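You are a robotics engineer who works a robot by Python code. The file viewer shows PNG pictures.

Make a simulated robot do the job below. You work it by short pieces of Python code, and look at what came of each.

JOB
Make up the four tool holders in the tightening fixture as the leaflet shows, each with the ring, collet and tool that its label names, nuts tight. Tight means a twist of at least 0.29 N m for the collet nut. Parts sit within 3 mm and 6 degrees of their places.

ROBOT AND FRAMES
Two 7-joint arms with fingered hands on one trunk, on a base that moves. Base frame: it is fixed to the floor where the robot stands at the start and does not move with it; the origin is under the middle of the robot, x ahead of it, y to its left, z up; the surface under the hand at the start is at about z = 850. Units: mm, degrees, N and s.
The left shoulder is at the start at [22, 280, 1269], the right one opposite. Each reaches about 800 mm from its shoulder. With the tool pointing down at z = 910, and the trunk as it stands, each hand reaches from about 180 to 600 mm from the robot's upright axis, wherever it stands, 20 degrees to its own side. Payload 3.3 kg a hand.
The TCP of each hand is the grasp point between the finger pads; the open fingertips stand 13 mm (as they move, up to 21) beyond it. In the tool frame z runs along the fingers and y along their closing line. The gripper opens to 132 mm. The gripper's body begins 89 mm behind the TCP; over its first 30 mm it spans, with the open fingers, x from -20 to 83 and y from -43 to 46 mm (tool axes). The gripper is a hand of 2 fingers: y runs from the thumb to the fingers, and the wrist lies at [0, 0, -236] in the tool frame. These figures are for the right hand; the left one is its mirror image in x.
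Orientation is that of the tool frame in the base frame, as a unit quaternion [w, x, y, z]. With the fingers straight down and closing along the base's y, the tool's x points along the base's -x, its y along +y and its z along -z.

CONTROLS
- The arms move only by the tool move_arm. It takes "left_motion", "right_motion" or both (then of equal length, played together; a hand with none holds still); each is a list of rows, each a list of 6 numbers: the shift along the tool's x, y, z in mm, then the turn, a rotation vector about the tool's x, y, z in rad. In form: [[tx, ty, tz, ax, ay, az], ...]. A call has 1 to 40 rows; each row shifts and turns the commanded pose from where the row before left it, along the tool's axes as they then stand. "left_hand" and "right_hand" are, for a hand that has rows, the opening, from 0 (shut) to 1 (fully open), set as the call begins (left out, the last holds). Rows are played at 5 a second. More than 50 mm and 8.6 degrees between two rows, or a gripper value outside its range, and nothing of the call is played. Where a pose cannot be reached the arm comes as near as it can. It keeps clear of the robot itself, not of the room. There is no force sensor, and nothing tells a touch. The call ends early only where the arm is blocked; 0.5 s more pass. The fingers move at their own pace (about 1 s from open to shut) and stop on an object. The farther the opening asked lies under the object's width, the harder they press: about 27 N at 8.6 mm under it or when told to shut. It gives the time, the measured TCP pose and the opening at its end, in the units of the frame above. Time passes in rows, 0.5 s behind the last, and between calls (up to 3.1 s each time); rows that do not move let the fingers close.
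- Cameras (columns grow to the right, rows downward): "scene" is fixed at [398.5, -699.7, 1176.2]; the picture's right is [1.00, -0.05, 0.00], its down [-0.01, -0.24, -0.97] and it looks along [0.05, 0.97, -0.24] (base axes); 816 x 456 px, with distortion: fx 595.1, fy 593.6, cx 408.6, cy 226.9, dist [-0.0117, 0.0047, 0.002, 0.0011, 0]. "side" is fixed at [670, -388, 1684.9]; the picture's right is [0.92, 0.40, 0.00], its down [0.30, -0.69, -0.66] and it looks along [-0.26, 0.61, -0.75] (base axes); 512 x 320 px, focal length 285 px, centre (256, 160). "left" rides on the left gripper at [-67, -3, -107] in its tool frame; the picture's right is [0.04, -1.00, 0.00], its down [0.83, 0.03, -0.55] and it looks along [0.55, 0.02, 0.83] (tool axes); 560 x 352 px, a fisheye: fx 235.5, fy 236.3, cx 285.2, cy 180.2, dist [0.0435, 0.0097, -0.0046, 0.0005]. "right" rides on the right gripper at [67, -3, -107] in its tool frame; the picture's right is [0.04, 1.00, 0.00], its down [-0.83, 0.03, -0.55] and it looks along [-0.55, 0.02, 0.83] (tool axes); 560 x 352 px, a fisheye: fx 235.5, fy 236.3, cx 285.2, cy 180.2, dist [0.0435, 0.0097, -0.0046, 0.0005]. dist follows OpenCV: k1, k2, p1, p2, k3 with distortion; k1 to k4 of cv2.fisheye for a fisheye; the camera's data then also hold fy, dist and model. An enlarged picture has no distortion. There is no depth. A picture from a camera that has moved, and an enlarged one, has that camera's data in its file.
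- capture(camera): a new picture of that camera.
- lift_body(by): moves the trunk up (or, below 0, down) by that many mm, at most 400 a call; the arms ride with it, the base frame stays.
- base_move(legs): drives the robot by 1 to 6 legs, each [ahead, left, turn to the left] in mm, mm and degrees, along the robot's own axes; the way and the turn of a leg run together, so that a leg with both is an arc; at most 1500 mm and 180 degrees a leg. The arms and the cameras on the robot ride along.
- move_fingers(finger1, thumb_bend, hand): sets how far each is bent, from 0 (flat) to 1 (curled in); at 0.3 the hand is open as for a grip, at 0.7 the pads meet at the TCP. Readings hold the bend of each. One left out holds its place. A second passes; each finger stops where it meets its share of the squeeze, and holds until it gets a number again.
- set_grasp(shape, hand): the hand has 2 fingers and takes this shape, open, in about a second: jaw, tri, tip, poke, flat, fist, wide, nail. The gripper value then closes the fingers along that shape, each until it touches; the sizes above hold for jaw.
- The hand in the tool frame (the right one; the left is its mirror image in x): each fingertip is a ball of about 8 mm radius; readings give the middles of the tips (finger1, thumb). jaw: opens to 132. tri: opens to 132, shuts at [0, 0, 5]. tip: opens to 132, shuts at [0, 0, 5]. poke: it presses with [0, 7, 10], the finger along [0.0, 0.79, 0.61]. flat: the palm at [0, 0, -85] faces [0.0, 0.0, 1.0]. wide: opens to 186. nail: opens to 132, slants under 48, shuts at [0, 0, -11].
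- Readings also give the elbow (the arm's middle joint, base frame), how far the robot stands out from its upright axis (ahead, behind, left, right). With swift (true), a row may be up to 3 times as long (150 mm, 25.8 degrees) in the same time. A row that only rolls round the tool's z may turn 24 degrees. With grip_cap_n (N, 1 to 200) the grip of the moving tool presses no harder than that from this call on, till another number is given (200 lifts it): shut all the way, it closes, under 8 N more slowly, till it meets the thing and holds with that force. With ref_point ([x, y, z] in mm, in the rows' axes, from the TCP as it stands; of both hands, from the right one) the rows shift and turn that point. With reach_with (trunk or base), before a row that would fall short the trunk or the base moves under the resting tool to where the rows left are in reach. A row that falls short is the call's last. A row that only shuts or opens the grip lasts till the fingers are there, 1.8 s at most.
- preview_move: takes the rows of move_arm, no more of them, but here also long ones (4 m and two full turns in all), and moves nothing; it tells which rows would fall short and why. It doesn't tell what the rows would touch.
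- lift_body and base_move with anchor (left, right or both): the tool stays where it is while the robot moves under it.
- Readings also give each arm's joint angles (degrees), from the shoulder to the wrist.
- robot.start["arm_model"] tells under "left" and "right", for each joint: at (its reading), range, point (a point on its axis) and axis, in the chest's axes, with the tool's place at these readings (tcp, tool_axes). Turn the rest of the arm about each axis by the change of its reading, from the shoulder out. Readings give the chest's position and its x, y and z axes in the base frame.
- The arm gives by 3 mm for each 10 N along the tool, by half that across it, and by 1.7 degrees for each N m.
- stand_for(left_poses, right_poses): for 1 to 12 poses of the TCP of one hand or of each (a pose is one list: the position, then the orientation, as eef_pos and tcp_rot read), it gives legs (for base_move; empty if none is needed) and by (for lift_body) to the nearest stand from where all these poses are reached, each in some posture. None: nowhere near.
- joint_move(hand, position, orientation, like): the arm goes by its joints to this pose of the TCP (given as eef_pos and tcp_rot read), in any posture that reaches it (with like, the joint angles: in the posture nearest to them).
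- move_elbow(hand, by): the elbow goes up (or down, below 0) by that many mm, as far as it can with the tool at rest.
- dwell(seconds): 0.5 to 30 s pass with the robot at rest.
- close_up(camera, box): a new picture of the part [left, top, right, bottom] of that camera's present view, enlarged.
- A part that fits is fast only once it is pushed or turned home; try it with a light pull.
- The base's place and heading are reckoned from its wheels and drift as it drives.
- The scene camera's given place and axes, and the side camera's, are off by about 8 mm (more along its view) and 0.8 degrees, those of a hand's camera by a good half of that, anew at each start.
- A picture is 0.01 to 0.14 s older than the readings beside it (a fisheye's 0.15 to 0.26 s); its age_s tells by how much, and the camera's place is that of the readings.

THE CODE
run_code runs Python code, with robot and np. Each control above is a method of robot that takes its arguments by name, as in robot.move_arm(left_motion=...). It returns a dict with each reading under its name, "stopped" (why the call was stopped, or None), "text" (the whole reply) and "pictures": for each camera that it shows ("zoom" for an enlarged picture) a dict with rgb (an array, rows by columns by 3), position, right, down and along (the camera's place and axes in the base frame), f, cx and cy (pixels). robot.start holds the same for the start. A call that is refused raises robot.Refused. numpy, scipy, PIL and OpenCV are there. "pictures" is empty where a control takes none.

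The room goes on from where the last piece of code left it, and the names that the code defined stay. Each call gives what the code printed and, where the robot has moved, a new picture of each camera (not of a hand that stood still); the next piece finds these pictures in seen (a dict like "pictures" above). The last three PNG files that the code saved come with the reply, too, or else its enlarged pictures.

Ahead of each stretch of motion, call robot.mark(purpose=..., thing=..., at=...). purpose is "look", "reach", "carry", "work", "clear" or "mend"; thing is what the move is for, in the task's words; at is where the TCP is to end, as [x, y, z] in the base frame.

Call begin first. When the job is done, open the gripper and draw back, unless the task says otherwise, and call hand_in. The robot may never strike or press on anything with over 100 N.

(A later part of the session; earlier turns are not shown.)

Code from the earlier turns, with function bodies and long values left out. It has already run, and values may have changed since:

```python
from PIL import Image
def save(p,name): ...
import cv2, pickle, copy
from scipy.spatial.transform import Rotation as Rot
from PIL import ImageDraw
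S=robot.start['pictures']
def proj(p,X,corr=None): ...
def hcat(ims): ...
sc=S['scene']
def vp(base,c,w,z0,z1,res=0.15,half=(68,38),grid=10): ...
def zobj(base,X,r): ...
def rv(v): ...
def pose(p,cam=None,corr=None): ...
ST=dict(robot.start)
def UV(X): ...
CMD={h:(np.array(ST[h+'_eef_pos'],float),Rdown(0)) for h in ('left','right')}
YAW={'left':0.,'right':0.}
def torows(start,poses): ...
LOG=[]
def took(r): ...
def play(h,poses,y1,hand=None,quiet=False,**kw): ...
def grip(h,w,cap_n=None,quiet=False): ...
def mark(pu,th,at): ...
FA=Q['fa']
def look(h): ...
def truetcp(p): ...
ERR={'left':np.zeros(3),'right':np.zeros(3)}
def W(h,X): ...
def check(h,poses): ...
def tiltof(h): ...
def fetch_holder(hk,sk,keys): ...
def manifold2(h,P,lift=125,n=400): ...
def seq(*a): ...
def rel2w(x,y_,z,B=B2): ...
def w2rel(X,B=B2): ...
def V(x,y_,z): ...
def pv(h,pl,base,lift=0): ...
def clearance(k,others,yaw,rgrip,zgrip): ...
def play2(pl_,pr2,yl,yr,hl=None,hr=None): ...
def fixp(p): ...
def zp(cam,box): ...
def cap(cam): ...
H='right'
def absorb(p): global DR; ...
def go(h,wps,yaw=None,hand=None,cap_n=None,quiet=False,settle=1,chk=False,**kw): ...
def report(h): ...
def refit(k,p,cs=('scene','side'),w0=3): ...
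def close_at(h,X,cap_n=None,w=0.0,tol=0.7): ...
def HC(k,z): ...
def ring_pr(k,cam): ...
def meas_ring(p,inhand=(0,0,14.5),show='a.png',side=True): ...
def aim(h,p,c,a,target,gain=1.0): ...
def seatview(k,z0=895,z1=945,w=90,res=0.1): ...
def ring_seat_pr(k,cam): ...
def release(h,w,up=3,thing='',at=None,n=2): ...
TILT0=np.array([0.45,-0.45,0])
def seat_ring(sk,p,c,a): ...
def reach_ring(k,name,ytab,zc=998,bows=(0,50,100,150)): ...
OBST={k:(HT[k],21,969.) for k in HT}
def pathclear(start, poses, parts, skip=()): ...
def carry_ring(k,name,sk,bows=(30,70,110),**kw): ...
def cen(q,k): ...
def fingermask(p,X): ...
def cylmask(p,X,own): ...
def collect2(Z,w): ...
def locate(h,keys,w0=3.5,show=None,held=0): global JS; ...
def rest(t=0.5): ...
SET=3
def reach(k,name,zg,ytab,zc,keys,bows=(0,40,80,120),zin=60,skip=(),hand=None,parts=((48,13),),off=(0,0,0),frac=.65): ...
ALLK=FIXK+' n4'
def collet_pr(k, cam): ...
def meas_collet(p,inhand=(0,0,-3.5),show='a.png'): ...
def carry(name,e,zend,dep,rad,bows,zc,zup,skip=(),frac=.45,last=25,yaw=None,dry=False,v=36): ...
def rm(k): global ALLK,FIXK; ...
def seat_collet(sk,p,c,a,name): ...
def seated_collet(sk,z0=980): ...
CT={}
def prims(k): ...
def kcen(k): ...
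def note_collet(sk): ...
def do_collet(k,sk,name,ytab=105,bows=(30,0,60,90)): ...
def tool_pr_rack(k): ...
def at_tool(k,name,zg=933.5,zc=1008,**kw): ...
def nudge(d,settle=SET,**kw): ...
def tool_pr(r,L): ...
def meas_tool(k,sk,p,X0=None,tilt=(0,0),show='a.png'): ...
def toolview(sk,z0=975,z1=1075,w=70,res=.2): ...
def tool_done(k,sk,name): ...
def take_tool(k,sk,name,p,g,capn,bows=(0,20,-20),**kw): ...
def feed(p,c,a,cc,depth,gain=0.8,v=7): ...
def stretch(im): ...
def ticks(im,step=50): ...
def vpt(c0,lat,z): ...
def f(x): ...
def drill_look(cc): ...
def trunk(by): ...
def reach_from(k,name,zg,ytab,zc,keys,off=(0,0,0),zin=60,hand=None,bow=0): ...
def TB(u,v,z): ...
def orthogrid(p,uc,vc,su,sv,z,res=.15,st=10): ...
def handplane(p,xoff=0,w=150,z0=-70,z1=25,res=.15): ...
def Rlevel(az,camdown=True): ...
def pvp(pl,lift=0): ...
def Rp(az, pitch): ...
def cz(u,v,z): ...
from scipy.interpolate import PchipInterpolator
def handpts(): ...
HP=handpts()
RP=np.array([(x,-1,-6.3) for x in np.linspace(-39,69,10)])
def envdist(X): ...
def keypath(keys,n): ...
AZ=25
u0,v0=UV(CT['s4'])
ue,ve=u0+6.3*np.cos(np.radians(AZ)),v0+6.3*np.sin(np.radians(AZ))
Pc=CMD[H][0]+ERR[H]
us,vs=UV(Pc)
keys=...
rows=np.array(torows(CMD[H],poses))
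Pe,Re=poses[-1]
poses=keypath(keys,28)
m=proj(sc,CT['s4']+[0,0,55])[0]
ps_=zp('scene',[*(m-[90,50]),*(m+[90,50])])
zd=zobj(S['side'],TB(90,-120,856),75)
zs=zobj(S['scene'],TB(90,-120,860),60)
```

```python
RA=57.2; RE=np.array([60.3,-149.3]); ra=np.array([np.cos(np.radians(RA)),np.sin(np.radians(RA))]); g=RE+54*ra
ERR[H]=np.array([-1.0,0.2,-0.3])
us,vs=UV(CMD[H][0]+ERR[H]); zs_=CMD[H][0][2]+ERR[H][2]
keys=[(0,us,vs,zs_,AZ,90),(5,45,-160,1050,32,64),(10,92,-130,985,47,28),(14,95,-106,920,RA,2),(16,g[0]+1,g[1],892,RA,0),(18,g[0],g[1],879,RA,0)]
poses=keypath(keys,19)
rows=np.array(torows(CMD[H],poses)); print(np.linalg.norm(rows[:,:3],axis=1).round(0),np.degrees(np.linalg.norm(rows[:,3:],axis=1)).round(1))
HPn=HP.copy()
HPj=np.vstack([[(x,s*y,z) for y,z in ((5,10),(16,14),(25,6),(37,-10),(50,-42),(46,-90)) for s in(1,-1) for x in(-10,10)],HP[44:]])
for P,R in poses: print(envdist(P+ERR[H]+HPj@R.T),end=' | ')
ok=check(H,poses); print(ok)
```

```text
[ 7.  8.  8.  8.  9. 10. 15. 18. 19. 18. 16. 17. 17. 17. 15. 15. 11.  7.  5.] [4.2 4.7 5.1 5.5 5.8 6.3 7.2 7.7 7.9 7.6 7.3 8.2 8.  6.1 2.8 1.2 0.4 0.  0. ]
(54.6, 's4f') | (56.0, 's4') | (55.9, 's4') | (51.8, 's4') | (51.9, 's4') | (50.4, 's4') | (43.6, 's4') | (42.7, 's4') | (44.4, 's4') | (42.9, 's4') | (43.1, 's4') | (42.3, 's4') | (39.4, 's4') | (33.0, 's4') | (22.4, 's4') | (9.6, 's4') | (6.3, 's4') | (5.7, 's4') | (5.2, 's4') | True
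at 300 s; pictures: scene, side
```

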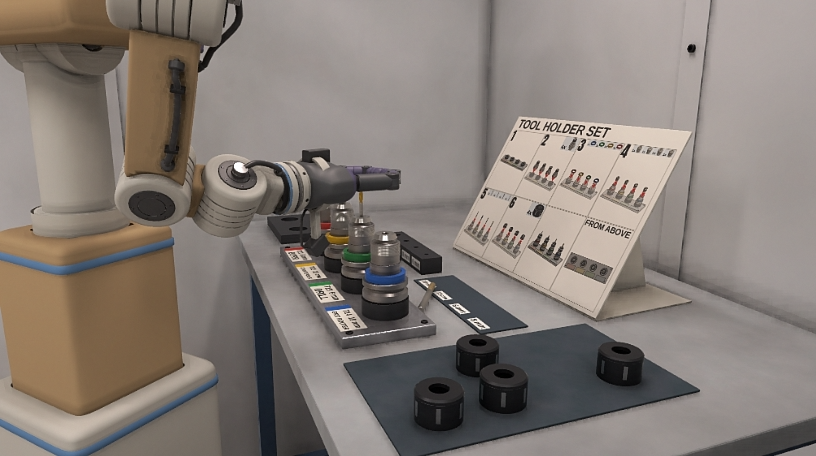

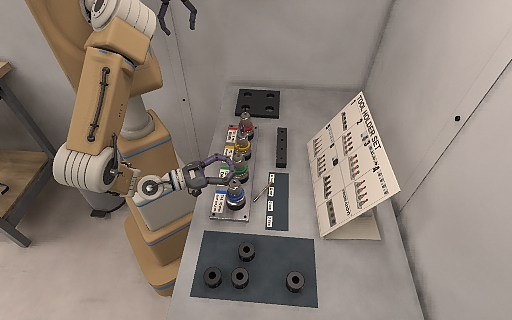

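```python
g=RE+55*ra
keys=[(0,us,vs,zs_,AZ,90),(5,45,-160,1050,32,64),(10,97,-128,985,47,28),(14,105,-100,920,RA,2),(16,g[0]+8,g[1]+2,890,RA,0),(18,g[0],g[1],879,RA,0)]
poses=keypath(keys,20)
print(min(envdist(P+ERR[H]+HPj@R.T) for P,R in poses[:-2])); assert check(H,poses)
mark('mend','10 mm grit router',TB(g[0],g[1],865))
r=robot.set_grasp(shape='jaw',hand='right'); took(r)
play(H,poses+[poses[-1]]*SET,FA+RA,hand=15.5/132,grip_cap_n=200)
print(ST['right_fingertips'],ST['right_bend'])
p=locate(H,ALLK,held=0); Pt,Rt=truetcp(p); print(UV(Pt),Pt[2])
z=zp(H,[200,20,380,240]); z['vid']=p['vid']
save(hcat([stretch(z['rgb']),orthogrid(z,90,-105,100,130,856.8,.18,10)]),'a.png')
```

```text
(13.5, 's4')
right t 305.6 err [ 0.03 -5.59  0.7 ] rot [-0.31  0.27 -0.19] w 15.4 j [ 13.  51. -37.  81. -64. -34. -18.] 
[[0.0, 15.6, 5.0], [-0.5, -15.4, 5.4]] [0.66, 0.65]
loc tries 7 n 50 med 0.03 jit [ 0.01  0.18 -0.05  5.48  2.32  1.8 ] true [471.21 171.18 879.58] err [-1.11 -0.57  0.28] tilt [-0.25  0.51 -0.15]
[  89.74 -103.77] 879.5774403203029
at 306 s; pictures: scene, right, side, a.png
```

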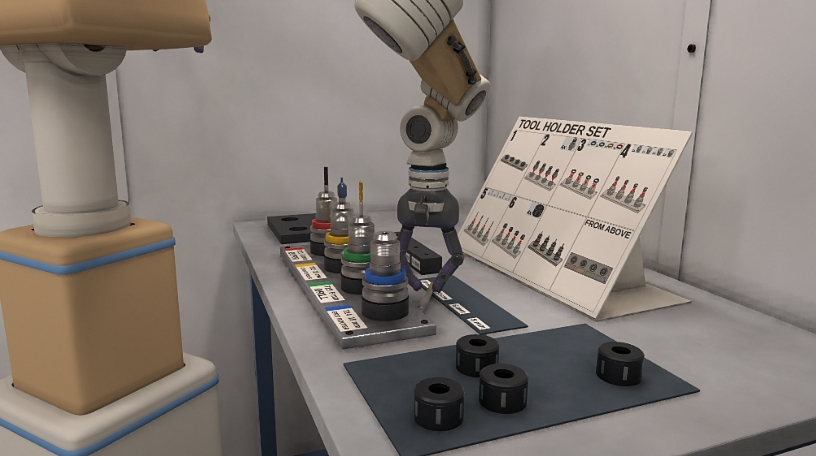

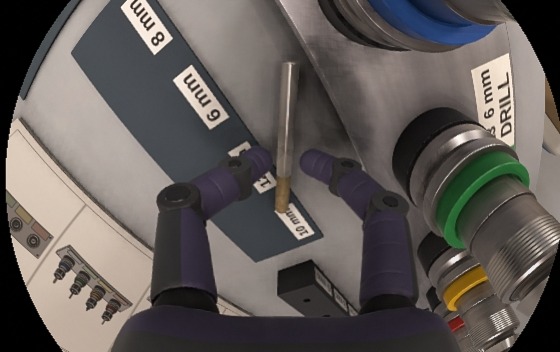

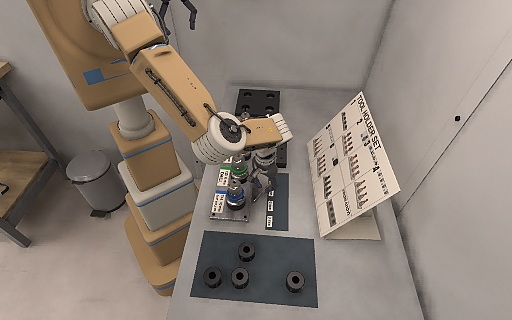

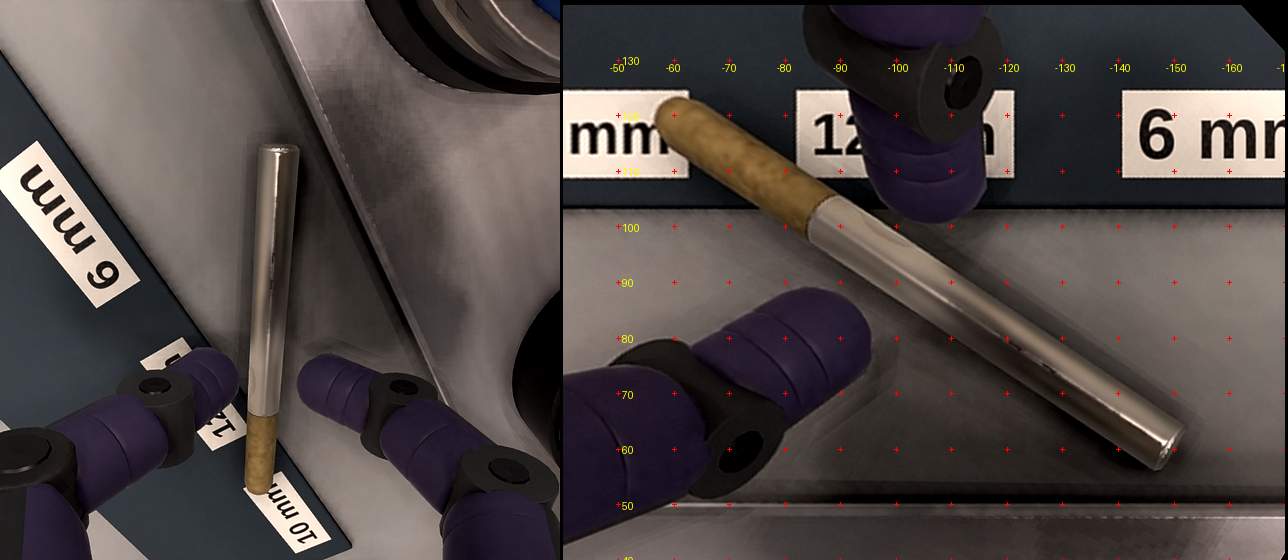

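```python
X=TB(90.1,-103.9,863.9)
go(H,[W(H,X)],v=5,acc=2,v0=2.5,v1=1.5,settle=1,quiet=True)
grip(H,0.0,cap_n=7); print(ST['right_fingertips'],ST['right_bend'])
p=look(H); h0=handplane(p,0,50,-20,25,.09)
P,R=CMD[H]
play(H,[(P+[0,0,z],R) for z in (2,6,11,11,11,11)],YAW[H])
print(ST['right_fingertips'],ST['right_bend'])
p=locate(H,ALLK,held=0); Pt,Rt=truetcp(p); print(UV(Pt),Pt[2])
save(hcat([h0,handplane(p,0,50,-20,25,.09)]),'a.png')
save(hcat([stretch(zp(H,[200,20,380,240])['rgb']),vp(sc,Pt[:2],90,830,905,.13,(60,36),10)]),'b.png')
```

```text
right t 308.4 err [ 0.76 -4.59  3.08] rot [-0.35 -0.05 -0.36] w 5.2 j [ 14.  50. -38.  77. -61. -34. -21.] 
[[-0.1, 7.8, 4.6], [-0.4, -10.9, 4.8]] [0.7, 0.68]
right t 310.0 err [-0.25 -5.68 -0.42] rot [-0.4   0.2  -0.19] w 0.0 j [ 14.  51. -37.  80. -63. -34. -19.] 
[[0.1, 5.6, 5.1], [0.3, -5.7, 5.2]] [0.71, 0.7]
loc tries 7 n 49 med 0.04 jit [0.03 0.12 0.01 3.72 1.72 1.87] true [471.1  171.26 875.04] err [-1.6  -0.49  0.42] tilt [-0.21  0.47 -0.14]
[  89.66 -103.66] 875.0440404483534
at 310 s; pictures: scene, right, side, a.png, b.png
```

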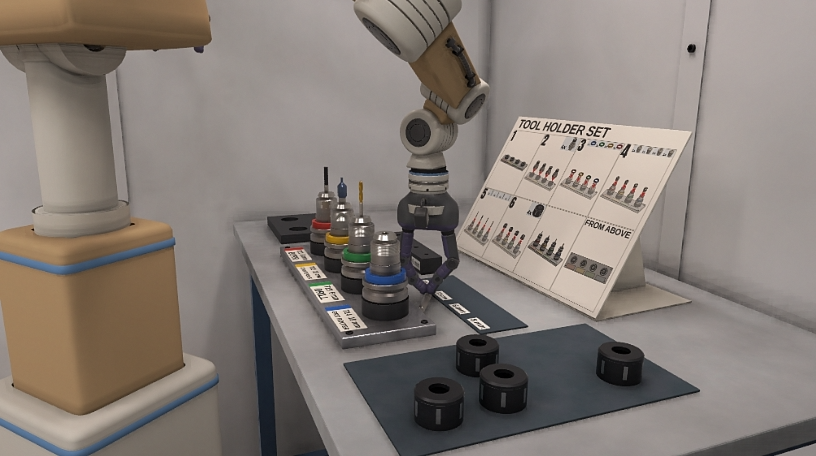

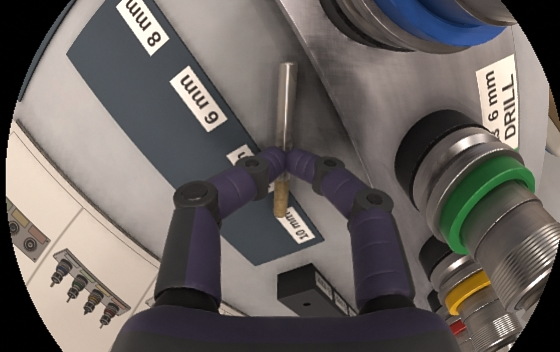

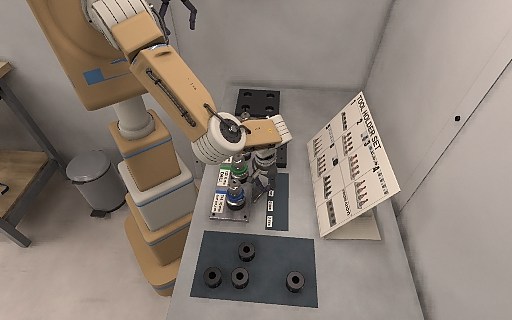

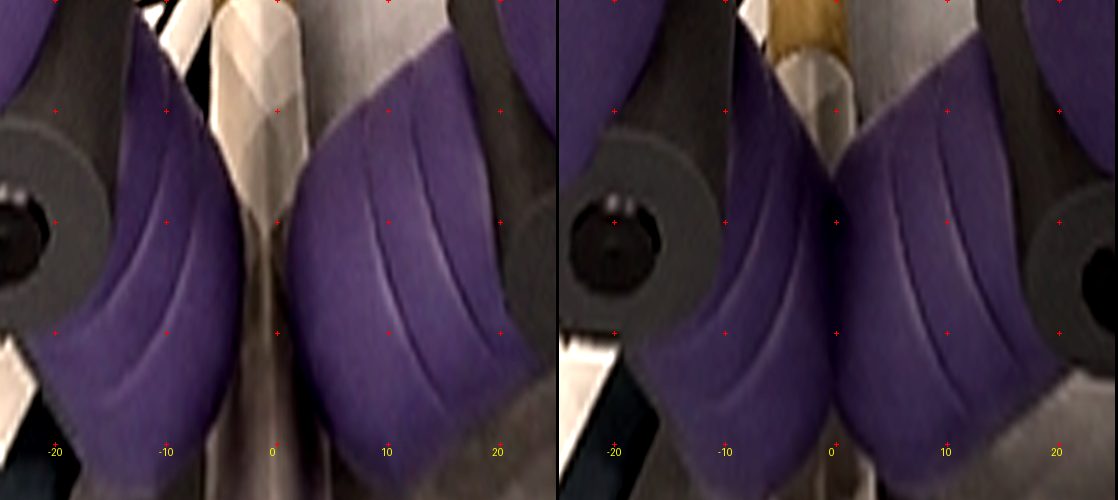

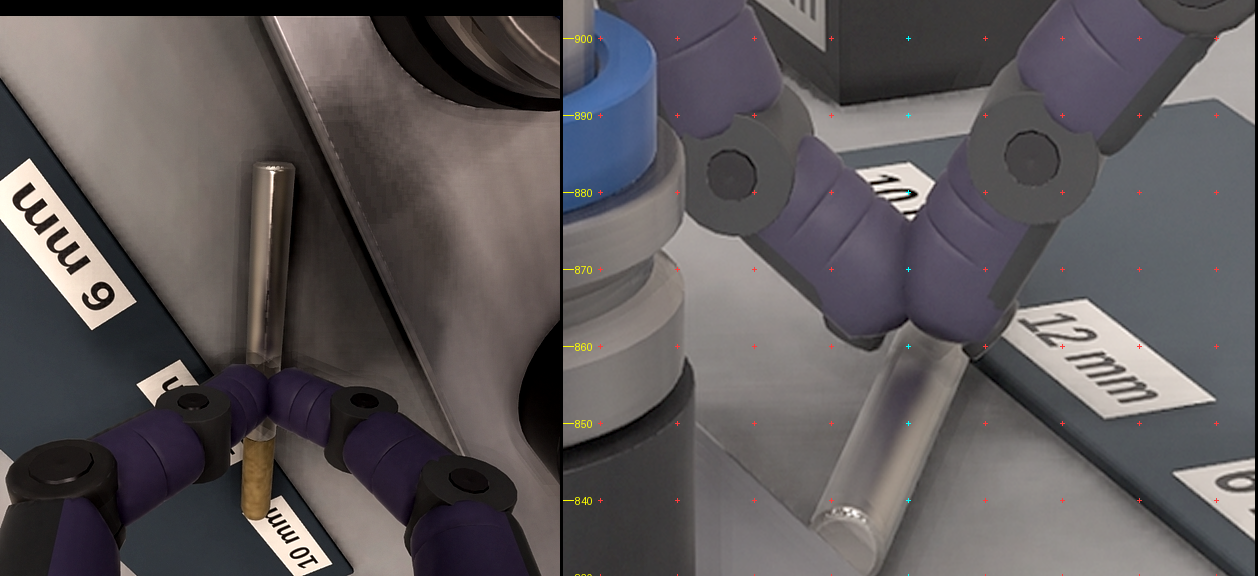

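```python
import re
for t in LOG:
    d=dict(l.split(': ',1) for l in t.split('\n') if ': ' in l)
    if 'time_s' in d and 185<float(d['time_s'])<265: print(d['time_s'],d['right_eef_pos'],d['right_width'],d['right_fingertips'],d['right_bend'])
```

```text
185.9 [331.7, 299.6, 1013.4] 11.3 [[0.4, 13.0, 5.7], [0.2, -13.2, 3.9]] [0.67, 0.67]
187.6 [333.0, 299.2, 1006.4] 11.4 [[0.4, 13.0, 5.7], [0.2, -13.2, 3.9]] [0.67, 0.67]
189.4 [333.0, 299.0, 1006.6] 37.0 [[-0.4, 26.2, 5.1], [-0.4, -25.9, 3.9]] [0.59, 0.59]
192.1 [461.6, 382.5, 933.0] 37.2 [[-0.4, 26.2, 5.1], [-0.4, -25.9, 3.9]] [0.59, 0.59]
192.6 [462.8, 380.9, 933.4] 37.2 [[-0.4, 26.2, 5.1], [-0.4, -25.9, 3.9]] [0.59, 0.59]
194.6 [462.7, 380.8, 933.3] 5.9 [[-0.3, 8.1, 4.5], [-0.3, -10.1, 4.1]] [0.7, 0.68]
198.5 [294.4, 405.0, 1065.5] 5.9 [[-0.3, 8.1, 4.5], [-0.3, -10.1, 4.1]] [0.7, 0.68]
202.6 [294.9, 400.9, 1005.5] 4.9 [[-0.1, 7.5, 4.7], [-0.3, -10.1, 4.1]] [0.7, 0.68]
204.4 [294.3, 401.2, 1006.4] 35.5 [[0.5, 25.8, 5.2], [0.0, -25.7, 4.6]] [0.59, 0.59]
207.6 [478.1, 335.6, 927.8] 28.2 [[0.0, 21.9, 5.1], [-0.4, -22.8, 5.1]] [0.61, 0.62]
209.3 [477.6, 336.0, 927.8] 1.6 [[0.5, 7.6, 5.3], [-0.1, -9.2, 3.6]] [0.7, 0.69]
213.0 [369.7, 195.6, 1060.8] 1.9 [[0.5, 7.6, 5.3], [0.1, -8.3, 4.4]] [0.7, 0.69]
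214.3 [366.1, 195.3, 1057.9] 1.9 [[0.5, 7.6, 5.3], [0.1, -8.3, 4.4]] [0.7, 0.69]
218.0 [367.7, 195.1, 999.0] 1.3 [[0.5, 7.6, 5.3], [0.1, -8.3, 4.4]] [0.7, 0.69]
220.1 [367.6, 195.3, 999.2] 35.7 [[0.3, 26.2, 5.2], [0.2, -25.7, 4.7]] [0.59, 0.59]
224.9 [446.8, 428.4, 934.4] 35.7 [[0.3, 26.2, 5.2], [0.2, -25.7, 4.7]] [0.59, 0.59]
225.6 [444.5, 426.3, 934.9] 35.7 [[0.3, 26.2, 5.2], [0.2, -25.7, 4.7]] [0.59, 0.59]
227.5 [445.6, 427.3, 935.8] 6.4 [[0.3, 10.0, 5.1], [-0.3, -9.2, 4.0]] [0.69, 0.68]
232.7 [404.3, 92.6, 1067.4] 0.0 [[0.0, 4.7, 5.4], [-0.6, -5.6, 3.6]] [0.71, 0.7]
237.0 [376.3, 346.0, 882.6] 0.0 [[0.0, 4.7, 5.4], [-0.6, -5.6, 3.6]] [0.71, 0.7]
240.5 [398.3, 355.7, 880.4] 0.0 [[0.0, 4.7, 5.4], [-0.6, -5.6, 3.6]] [0.71, 0.7]
245.2 [398.7, 384.2, 898.9] 0.0 [[0.0, 4.7, 5.4], [-0.6, -5.6, 3.6]] [0.71, 0.7]
250.3 [398.4, 382.2, 900.0] 20.0 [[-0.1, 17.3, -10.9], [-0.5, -17.8, -12.0]] [0.7, 0.54]
253.5 [413.6, 400.5, 893.0] 88.9 [[-0.1, 47.3, 5.4], [-0.3, -61.0, 4.6]] [0.46, 0.39]
258.1 [393.7, 389.8, 896.2] 11.5 [[-0.2, 8.8, 4.7], [0.6, -19.3, 5.7]] [0.69, 0.64]
262.8 [389.1, 388.5, 876.1] 17.8 [[-0.3, 16.7, 5.2], [0.4, -17.1, 4.2]] [0.64, 0.65]
264.0 [390.9, 389.0, 862.8] 17.9 [[-0.3, 16.7, 5.2], [0.4, -17.1, 4.2]] [0.65, 0.65]
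264.9 [390.9, 388.7, 863.2] 1.9 [[0.1, 10.6, 5.8], [0.6, -10.7, 4.6]] [0.68, 0.7]
at 310 s; pictures: none, as the robot has not moved
```

```python
RA=56.6; RE=np.array([60.3,-149.0]); ra=np.array([np.cos(np.radians(RA)),np.sin(np.radians(RA))]); g=RE+67*ra
mark('mend','10 mm grit router',TB(g[0],g[1],849))
go(H,[CMD[H][0]+[0,0,8],W(H,TB(122,-103,890))],yaw=FA+RA,v=14,acc=5,v0=4,v1=3,blend=8,settle=0,quiet=True)
r=robot.set_grasp(shape='nail',hand='right'); took(r)
P,R=CMD[H]; X=W(H,TB(g[0],g[1],868))
poses=[(P+(X-P)*f,R) for f in (0.0,0.0,0.04,0.15,0.35,0.62,0.87,1,1,1,1)]
play(H,poses,YAW[H],hand=15.5/132,grip_cap_n=200)
print(ST['right_fingertips'],ST['right_bend'])
p=locate(H,ALLK,held=0); Pt,Rt=truetcp(p); print(UV(Pt),Pt[2],g)
z=zp(H,[200,20,380,240]); z['vid']=p['vid']
save(hcat([stretch(z['rgb']),orthogrid(z,90,-105,100,130,856.8,.18,10)]),'a.png')
save(vp(sc,Pt[:2],130,830,930,.15,(60,36),10),'b.png')
```

```text
right t 317.4 err [-0.96 -5.46 -0.08] rot [-0.24  0.18 -0.  ] w 15.2 j [ 16.  48. -38.  76. -62. -34. -21.] 
[[0.3, 14.6, -11.3], [-0.7, -15.8, -11.5]] [0.71, 0.55]
loc tries 7 n 52 med 0.03 jit [-0.05  0.1  -0.02  5.7   1.54  2.04] true [474.43 184.52 867.69] err [-1.98  0.32  0.11] tilt [-0.18  0.23 -0.06]
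[ 97.08 -92.17] 867.692589046004 [ 97.18 -93.07]
at 317 s; pictures: scene, right, side, a.png, b.png
```

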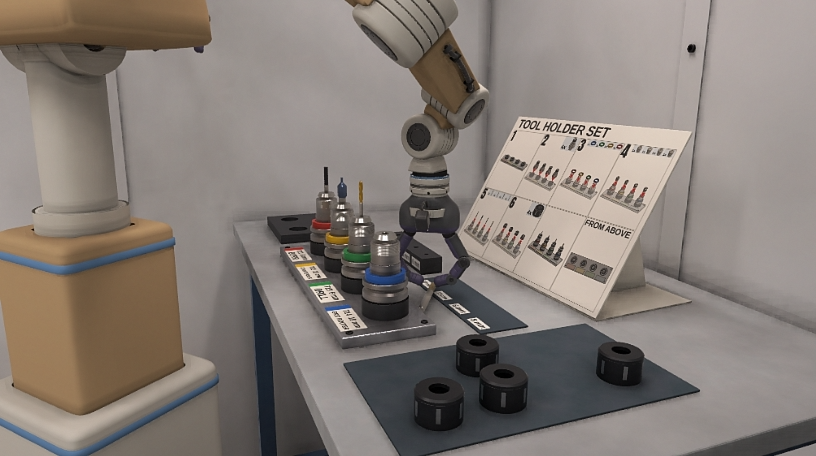

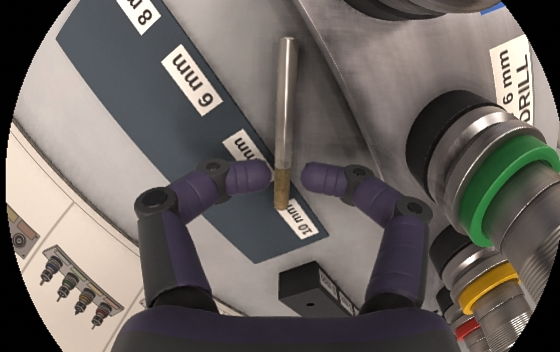

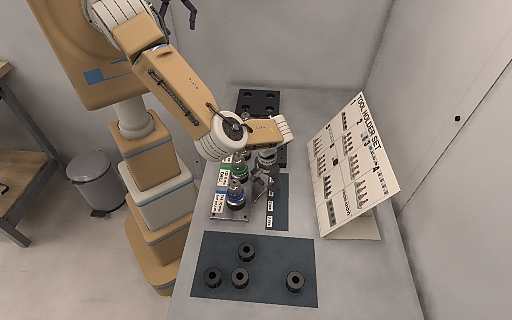

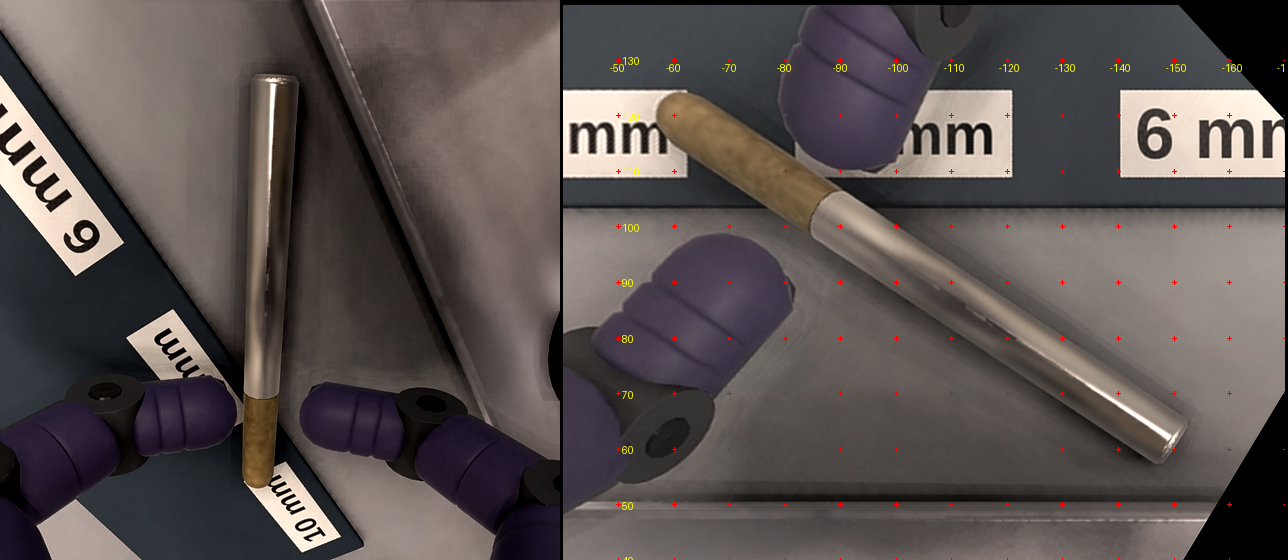

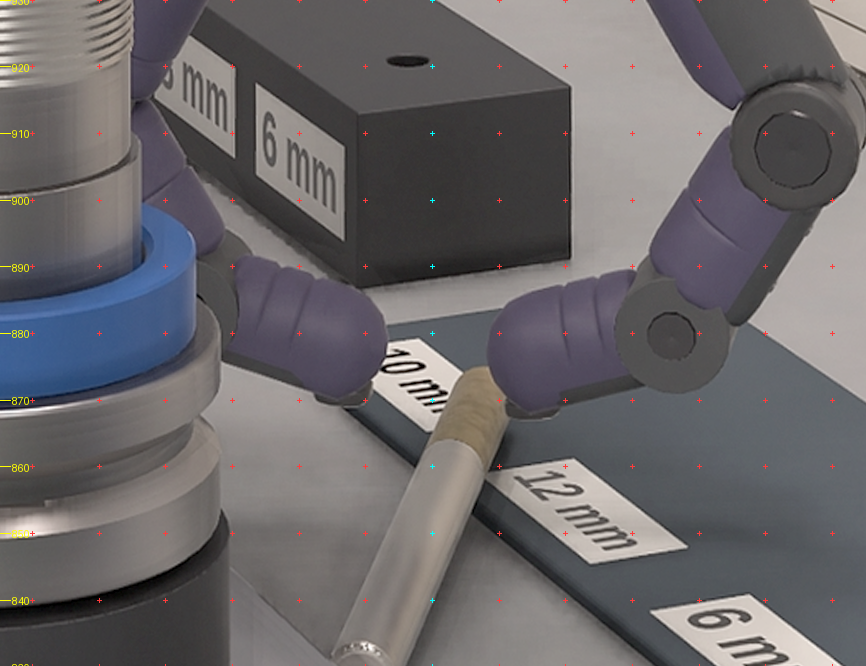

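```python
g=np.array([98.0,-93.2]); X=TB(g[0],g[1],850.6)
go(H,[W(H,TB(g[0],g[1],860)),W(H,X)],v=6,acc=2.5,v0=2.5,v1=1.5,blend=4,settle=1,quiet=True)
grip(H,0.0,cap_n=5); print(ST['right_fingertips'],ST['right_bend'])
p=look(H); h0=handplane(p,0,50,-30,15,.09); s0=vp(sc,X[:2],60,830,895,.13,(60,36),10)
P,R=CMD[H]
play(H,[(P+[0,0,z],R) for z in (2.5,7,12,15,15,15,15)],YAW[H])
print(ST['right_fingertips'],ST['right_bend'])
p=locate(H,ALLK,held=0); Pt,Rt=truetcp(p); print(UV(Pt),Pt[2])
save(hcat([h0,handplane(p,0,50,-30,15,.09)]),'a.png')
save(hcat([s0,vp(sc,X[:2],60,830,895,.13,(60,36),10)]),'b.png')
```

```text
right t 319.4 err [-0.87 -5.29  0.91] rot [-0.33  0.11 -0.17] w 6.6 j [ 16.  47. -40.  71. -58. -34. -25.] 
[[0.4, 9.7, -12.4], [0.2, -11.6, -12.1]] [0.74, 0.58]
right t 320.9 err [-1.17 -4.69 -0.59] rot [-0.26  0.02 -0.17] w 6.0 j [ 16.  48. -38.  75. -61. -34. -21.] 
[[-0.1, 10.0, -10.7], [0.3, -11.1, -12.1]] [0.74, 0.58]
loc tries 7 n 52 med 0.03 jit [-0.03  0.07  0.06  4.86  2.14  1.37] true [476.14 183.09 864.82] err [-1.47 -0.44 -0.67] tilt [-0.16  0.19 -0.08]
[ 98.24 -94.08] 864.819564407622
at 321 s; pictures: scene, right, side, a.png, b.png
```

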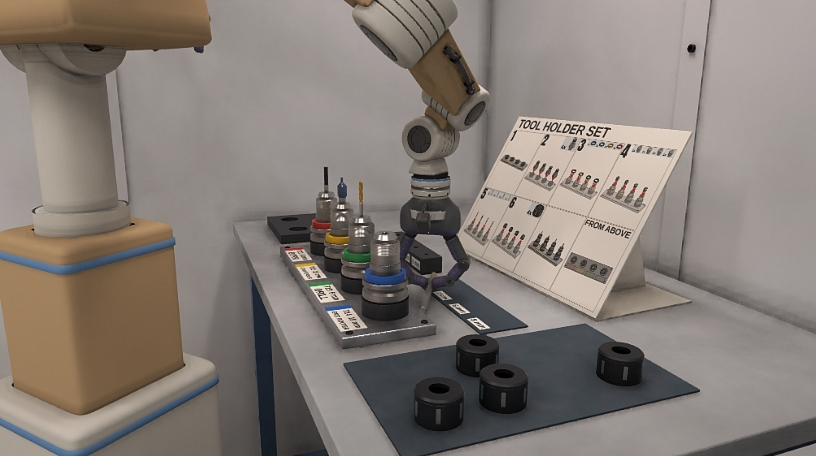

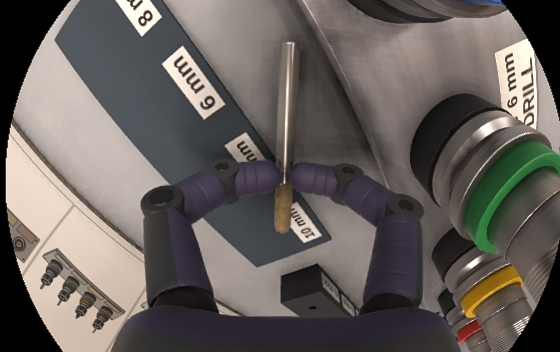

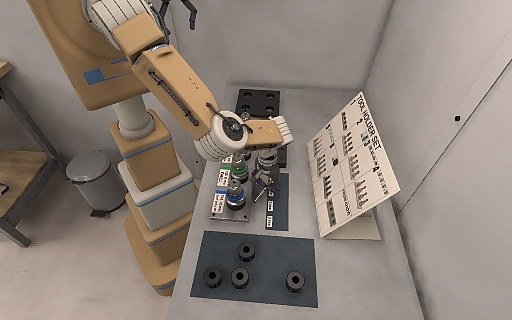

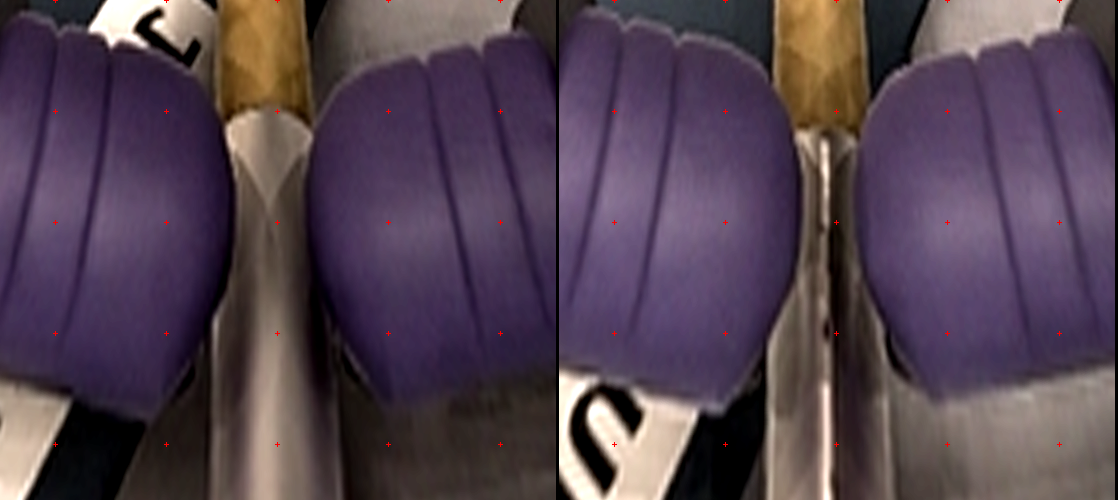

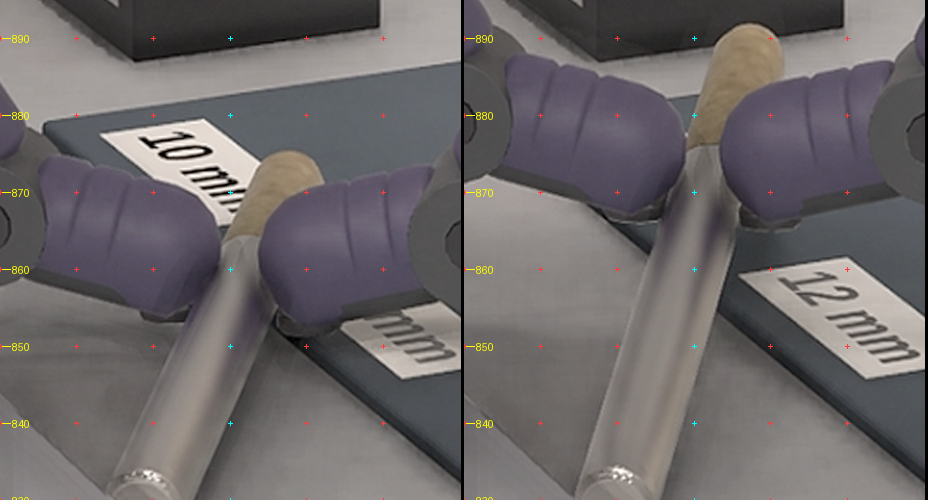

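```python
us,vs=UV(Pt); z0_=Pt[2]
keys=[(0,us,vs,z0_,RA,0),(2,us,vs,z0_+8,RA,-1),(5,us,vs,z0_+20,RA-2,-4),(9,92,-90,z0_+21,38,-6),(12,87.4,-88.3,z0_+17,26,-7),(16,87.2,-88.4,863,25,-9.5),(18,87.2,-88.4,858.0,25,-10)]
poses=keypath(keys,19)
rows=np.array(torows(CMD[H],poses)); print(np.linalg.norm(rows[:,:3],axis=1).round(1),np.degrees(np.linalg.norm(rows[:,3:],axis=1)).round(1))
print([envdist(P+ERR[H]+HP@R.T) for P,R in poses]); assert check(H,poses)
```

```text
[3.8 3.8 4.4 4.7 3.  0.7 1.7 2.3 2.2 1.8 2.2 2.3 2.1 4.  5.3 5.2 3.9 2.7 2. ] [0.4 0.5 0.8 1.2 1.3 1.8 3.7 4.7 4.8 4.2 4.8 3.9 1.3 0.7 0.7 0.7 0.4 0.3 0.2]
[(10.3, 's3f'), (10.4, 's3f'), (10.6, 's3f'), (11.0, 's3f'), (11.5, 's3f'), (11.9, 's3f'), (12.4, 's3f'), (13.8, 's3f'), (16.2, 's3f'), (18.9, 's3f'), (22.3, 's3f'), (20.8, 's4'), (19.9, 'plate'), (19.7, 'plate'), (16.9, 'plate'), (11.7, 'plate'), (11.4, 'plate'), (11.5, 'plate'), (11.5, 'plate')]
at 321 s; pictures: scene, side
```

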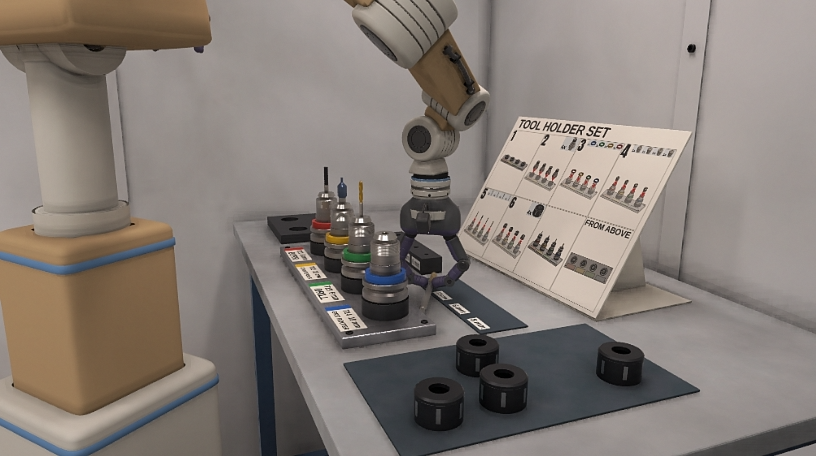

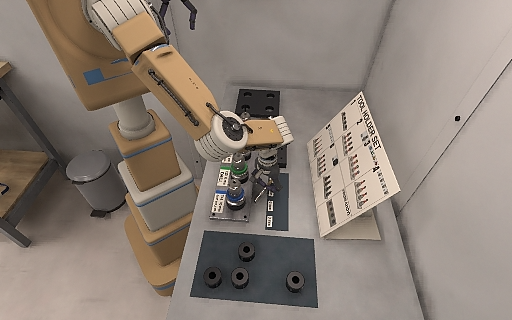

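```python
mark('mend','10 mm grit router',TB(87.2,-88.4,858))
play(H,poses[:5]+[poses[4]],YAW[H]); print(ST['right_fingertips'])
E_=TB(61.5,-149,870)
save(hcat([vp(sc,E_[:2],90,845,925,.14,(60,36),10),stretch(zp(H,[200,20,380,240])['rgb'])]),'a.png')
```

```text
right t 322.2 err [-0.87 -5.09  0.4 ] rot [-0.26  0.38 -0.01] w 6.0 j [ 20.  47. -38.  74. -72. -36. -14.] 
[[0.7, 8.8, -10.7], [0.3, -11.1, -12.1]]
at 322 s; pictures: scene, right, side, a.png
```

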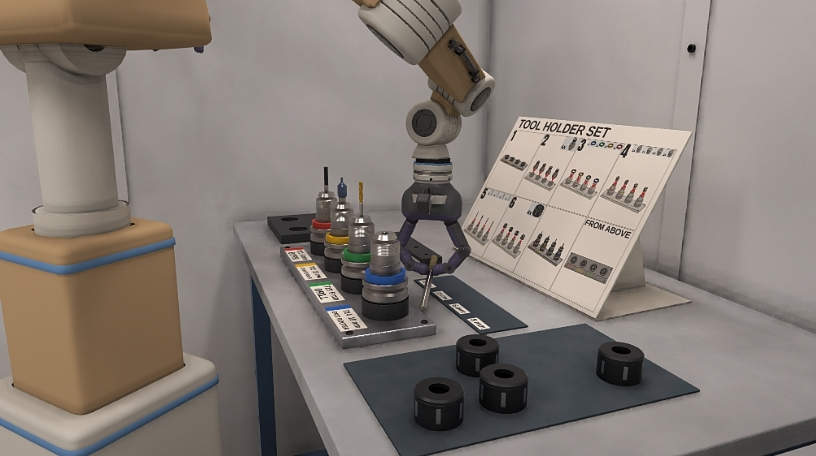

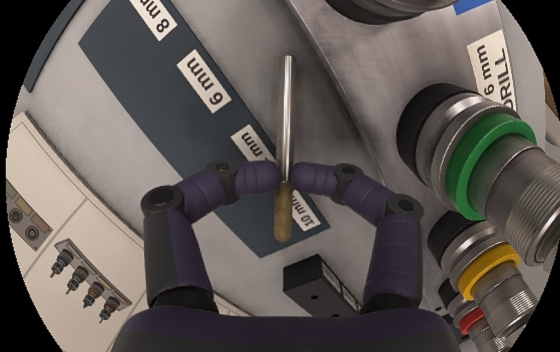

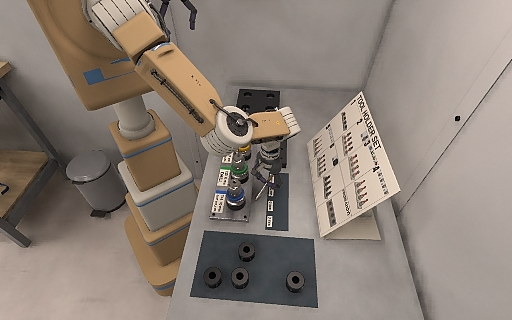

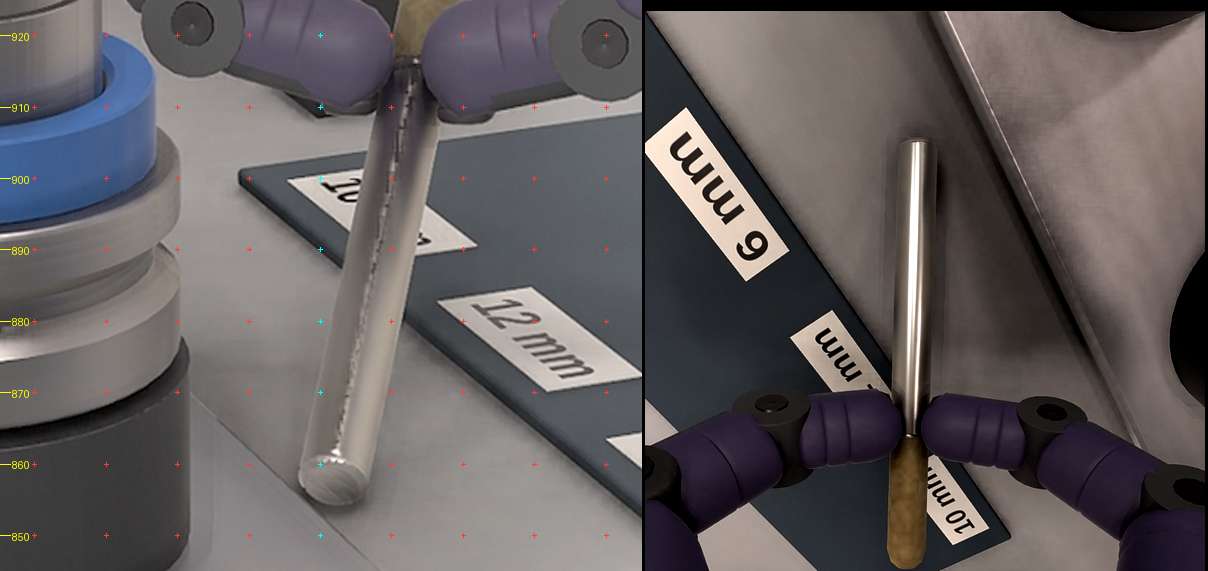

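```python
p=locate(H,ALLK,held=0); Pt,Rt=truetcp(p); print(UV(Pt),Pt[2])
def rodfit(pics,E,a,ws=(3,2,1.2,.8),s0=4,s1=60,show='a.png',size=460,L=108):
    # fits the two flanks of the shank in each picture; E = shank end, a = unit axis
    from scipy.optimize import least_squares
    from scipy.ndimage import map_coordinates,gaussian_filter
    def frame(a):
        e1=np.cross(a,[0.3,0.2,1.] if abs(a[2])<.8 else [1.,0,0]); e1/=np.linalg.norm(e1); return e1,np.cross(a,e1)
    ims=[]
    for q in pics:
        o,_=pose(q); n=np.cross(a,E-o); n/=np.linalg.norm(n); m=np.cross(n,a)
        ss=np.arange(-12,L+12,.22); ww=np.arange(-16,16,.22); X=E+ss[None,:,None]*a+ww[:,None,None]*n
        uv=proj(q,X.reshape(-1,3)).reshape(len(ww),len(ss),2).astype(np.float32)
        I=Image.fromarray(stretch(cv2.remap(q['rgb'],uv[...,0],uv[...,1],cv2.INTER_CUBIC))); D=ImageDraw.Draw(I)
        for s in list(range(0,101,10))+[108]:
            x=(s+12)/.22
            for w in(-5,5):
                y=(w+16)/.22; D.line([x-2,y,x+2,y],fill=(255,0,0)); D.line([x,y-2,x,y+2],fill=(255,0,0))
            D.text((x-5,2),str(s),fill=(255,255,0))
        D.text((2,132),q['cam']+' down='+str(np.round(np.r_[rv([0,0,-FA])@n],2)),fill=(0,255,0)); ims.append(np.array(I))
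    return cv2.resize(np.vstack(ims),None,fx=1.7,fy=1.7,interpolation=cv2.INTER_CUBIC)
def rodview(E,az,sl,p):
    a=rv([0,0,FA+az])@np.array([np.cos(np.radians(sl)),0,np.sin(np.radians(sl))]); c=E+54*a
    pics=[zobj(S['scene'],c,62),zobj(S['side'],c,70),zobj(p,c,64)]
    Pt,Rt=truetcp(p); print('E in hand',Rt.T@(E-Pt),'axis',Rt.T@a)
    return rodfit(pics,E,a),a
im,a=rodview(TB(65.5,-141,855),55,31,p); save(im,'a.png')
```

```text
loc tries 7 n 53 med 0.04 jit [-0.27  0.3  -0.39  4.76  0.6   3.3 ] true [475.77 182.96 883.33] err [-1.84 -0.57 -1.87] tilt [0.1  0.39 0.51]
[ 97.85 -94.08] 883.3282730413694
E in hand [55.29 -0.06 31.52] axis [-0.83 -0.01 -0.56]
at 322 s; pictures: a.png
```

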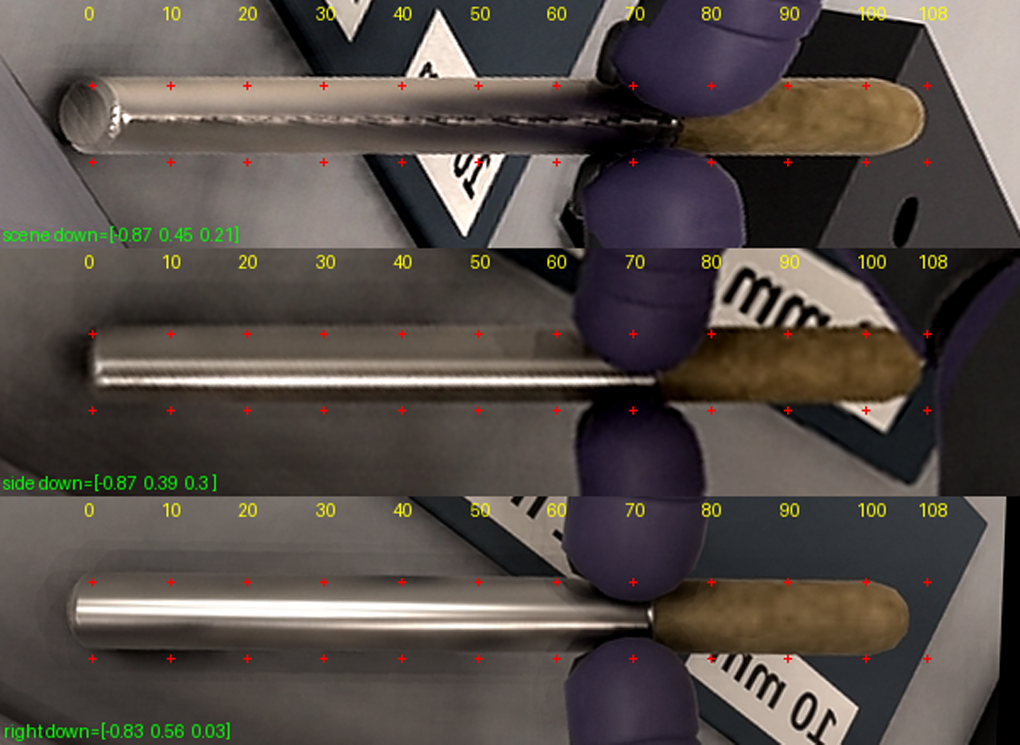

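```python
def rodpose(u,v,az,sl,pit,s=69.5,d=4.9,zE=None):
    a=rv([0,0,FA+az])@np.array([np.cos(np.radians(sl)),0,np.sin(np.radians(sl))]); n=rv([0,0,FA+az])@np.array([-np.sin(np.radians(sl)),0,np.cos(np.radians(sl))])
    E=TB(u,v,850.5+4.7*np.cos(np.radians(sl))+.3 if zE is None else zE); B=E+s*a+d*n; R=Rp(az,pit)
    return B+R@[0,0.5,11.5],rv(TILT0)@R
P0_,R0_=rodpose(66.3,-141.5,55,31,-3.7); print(UV(P0_),P0_[2],Rot.from_matrix(R0_@CMD[H][1].T).as_rotvec(degrees=True))
ERR[H]=np.array([-1.6,-0.5,-0.8]); off0=CMD[H][0]+ERR[H]-P0_; print(off0)
K=np.array([(0,66.3,-141.5,54.7,31,-4),(4,70,-135,56,24,4),(9,83,-104,60,22,13),(14,95.5,-70,63,21.5,17),(15,96.3,-67.4,63,21,17.5),(18,96.3,-67.4,63,17.5,18)])
f=PchipInterpolator(K[:,0],K[:,1:]); poses=[]
for t in np.linspace(0,18,19)[1:]:
    P,R=rodpose(*f(t),s=69.5-2*t/18); poses.append((W(H,P+off0*max(0,1-t/6)),R))
rows=np.array(torows(CMD[H],poses)); print(np.linalg.norm(rows[:,:3],axis=1).round(1),np.degrees(np.linalg.norm(rows[:,3:],axis=1)).round(1))
print([envdist(P+ERR[H]+HP@R.T) for P,R in poses]); print(check(H,poses),UV(poses[-1][0]),poses[-1][0])
```

```text
[ 98.19 -95.09] 883.347922682859 [ 0.1  -0.03  0.11]
[-0.4   0.91  1.05]
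[3.4 3.9 4.  3.8 4.9 7.  8.3 8.6 7.9 8.  8.7 8.4 7.2 5.1 3.  1.  1.4 1.7] [1.9 2.  2.  2.  2.1 2.2 2.1 1.9 1.6 1.3 1.2 1.1 0.9 0.6 0.5 0.3 0.2 0.1]
[(12.0, 's3f'), (12.2, 's3f'), (12.4, 's3f'), (12.6, 's3f'), (13.0, 's3f'), (14.0, 's3f'), (15.9, 's3f'), (18.7, 's3f'), (22.0, 's3f'), (24.1, 'plate'), (25.6, 's3f'), (22.2, 'block'), (20.5, 'block'), (15.9, 'block'), (13.1, 'block'), (12.8, 'block'), (12.4, 'block'), (11.9, 'block')]
True [127.7  -8. ] [476.38 274.07 870.12]
at 322 s; pictures: scene, side
```

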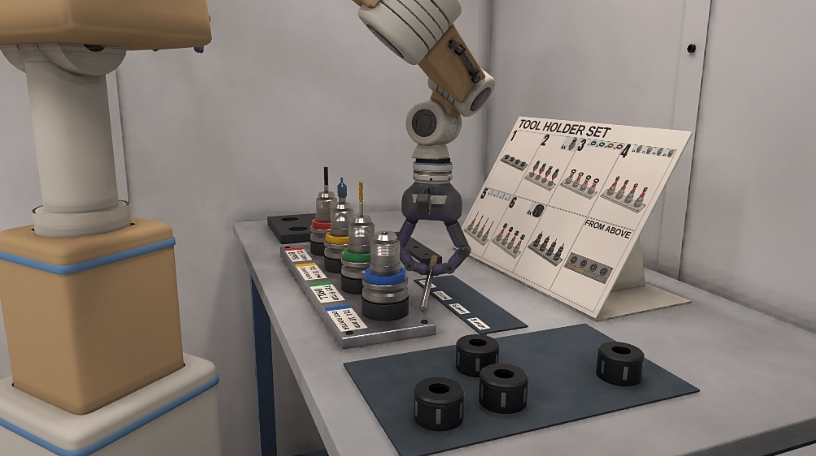

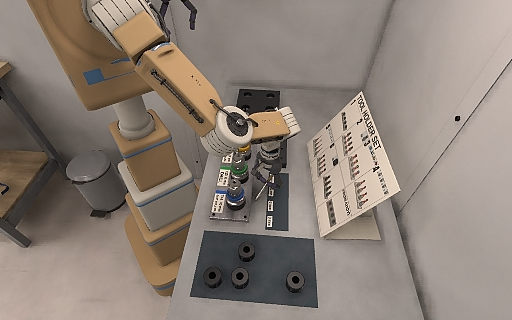

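```python
mark('mend','10 mm grit router',poses[-1][0])
play(H,poses+[poses[-1]]*SET,FA+63); print(ST['right_fingertips'])
p=locate(H,ALLK,held=0); Pt,Rt=truetcp(p); print(UV(Pt),Pt[2])
im,a=rodview(TB(96.3,-67.4,855.3),63,18.1,p); save(im,'a.png')
save(vp(sc,Pt[:2],110,830,920,.13,(60,36),10),'b.png')
```

```text
right t 326.7 err [-0.63 -4.72  0.58] rot [-0.28  0.15 -0.2 ] w 6.1 j [ 14.  47. -39.  78. -42. -27. -36.] 
[[0.4, 9.2, -12.7], [0.3, -11.1, -12.1]]
loc tries 7 n 44 med 0.03 jit [-0.06  0.16 -0.06  4.22  1.28  3.15] true [475.53 273.47 872.6 ] err [-0.85 -0.6   2.49] tilt [-0.09  0.38  0.04]
[126.7   -8.29] 872.6045276386698
E in hand [68.53  0.31 -4.52] axis [-1. -0.  0.]
at 327 s; pictures: scene, right, side, a.png, b.png
```

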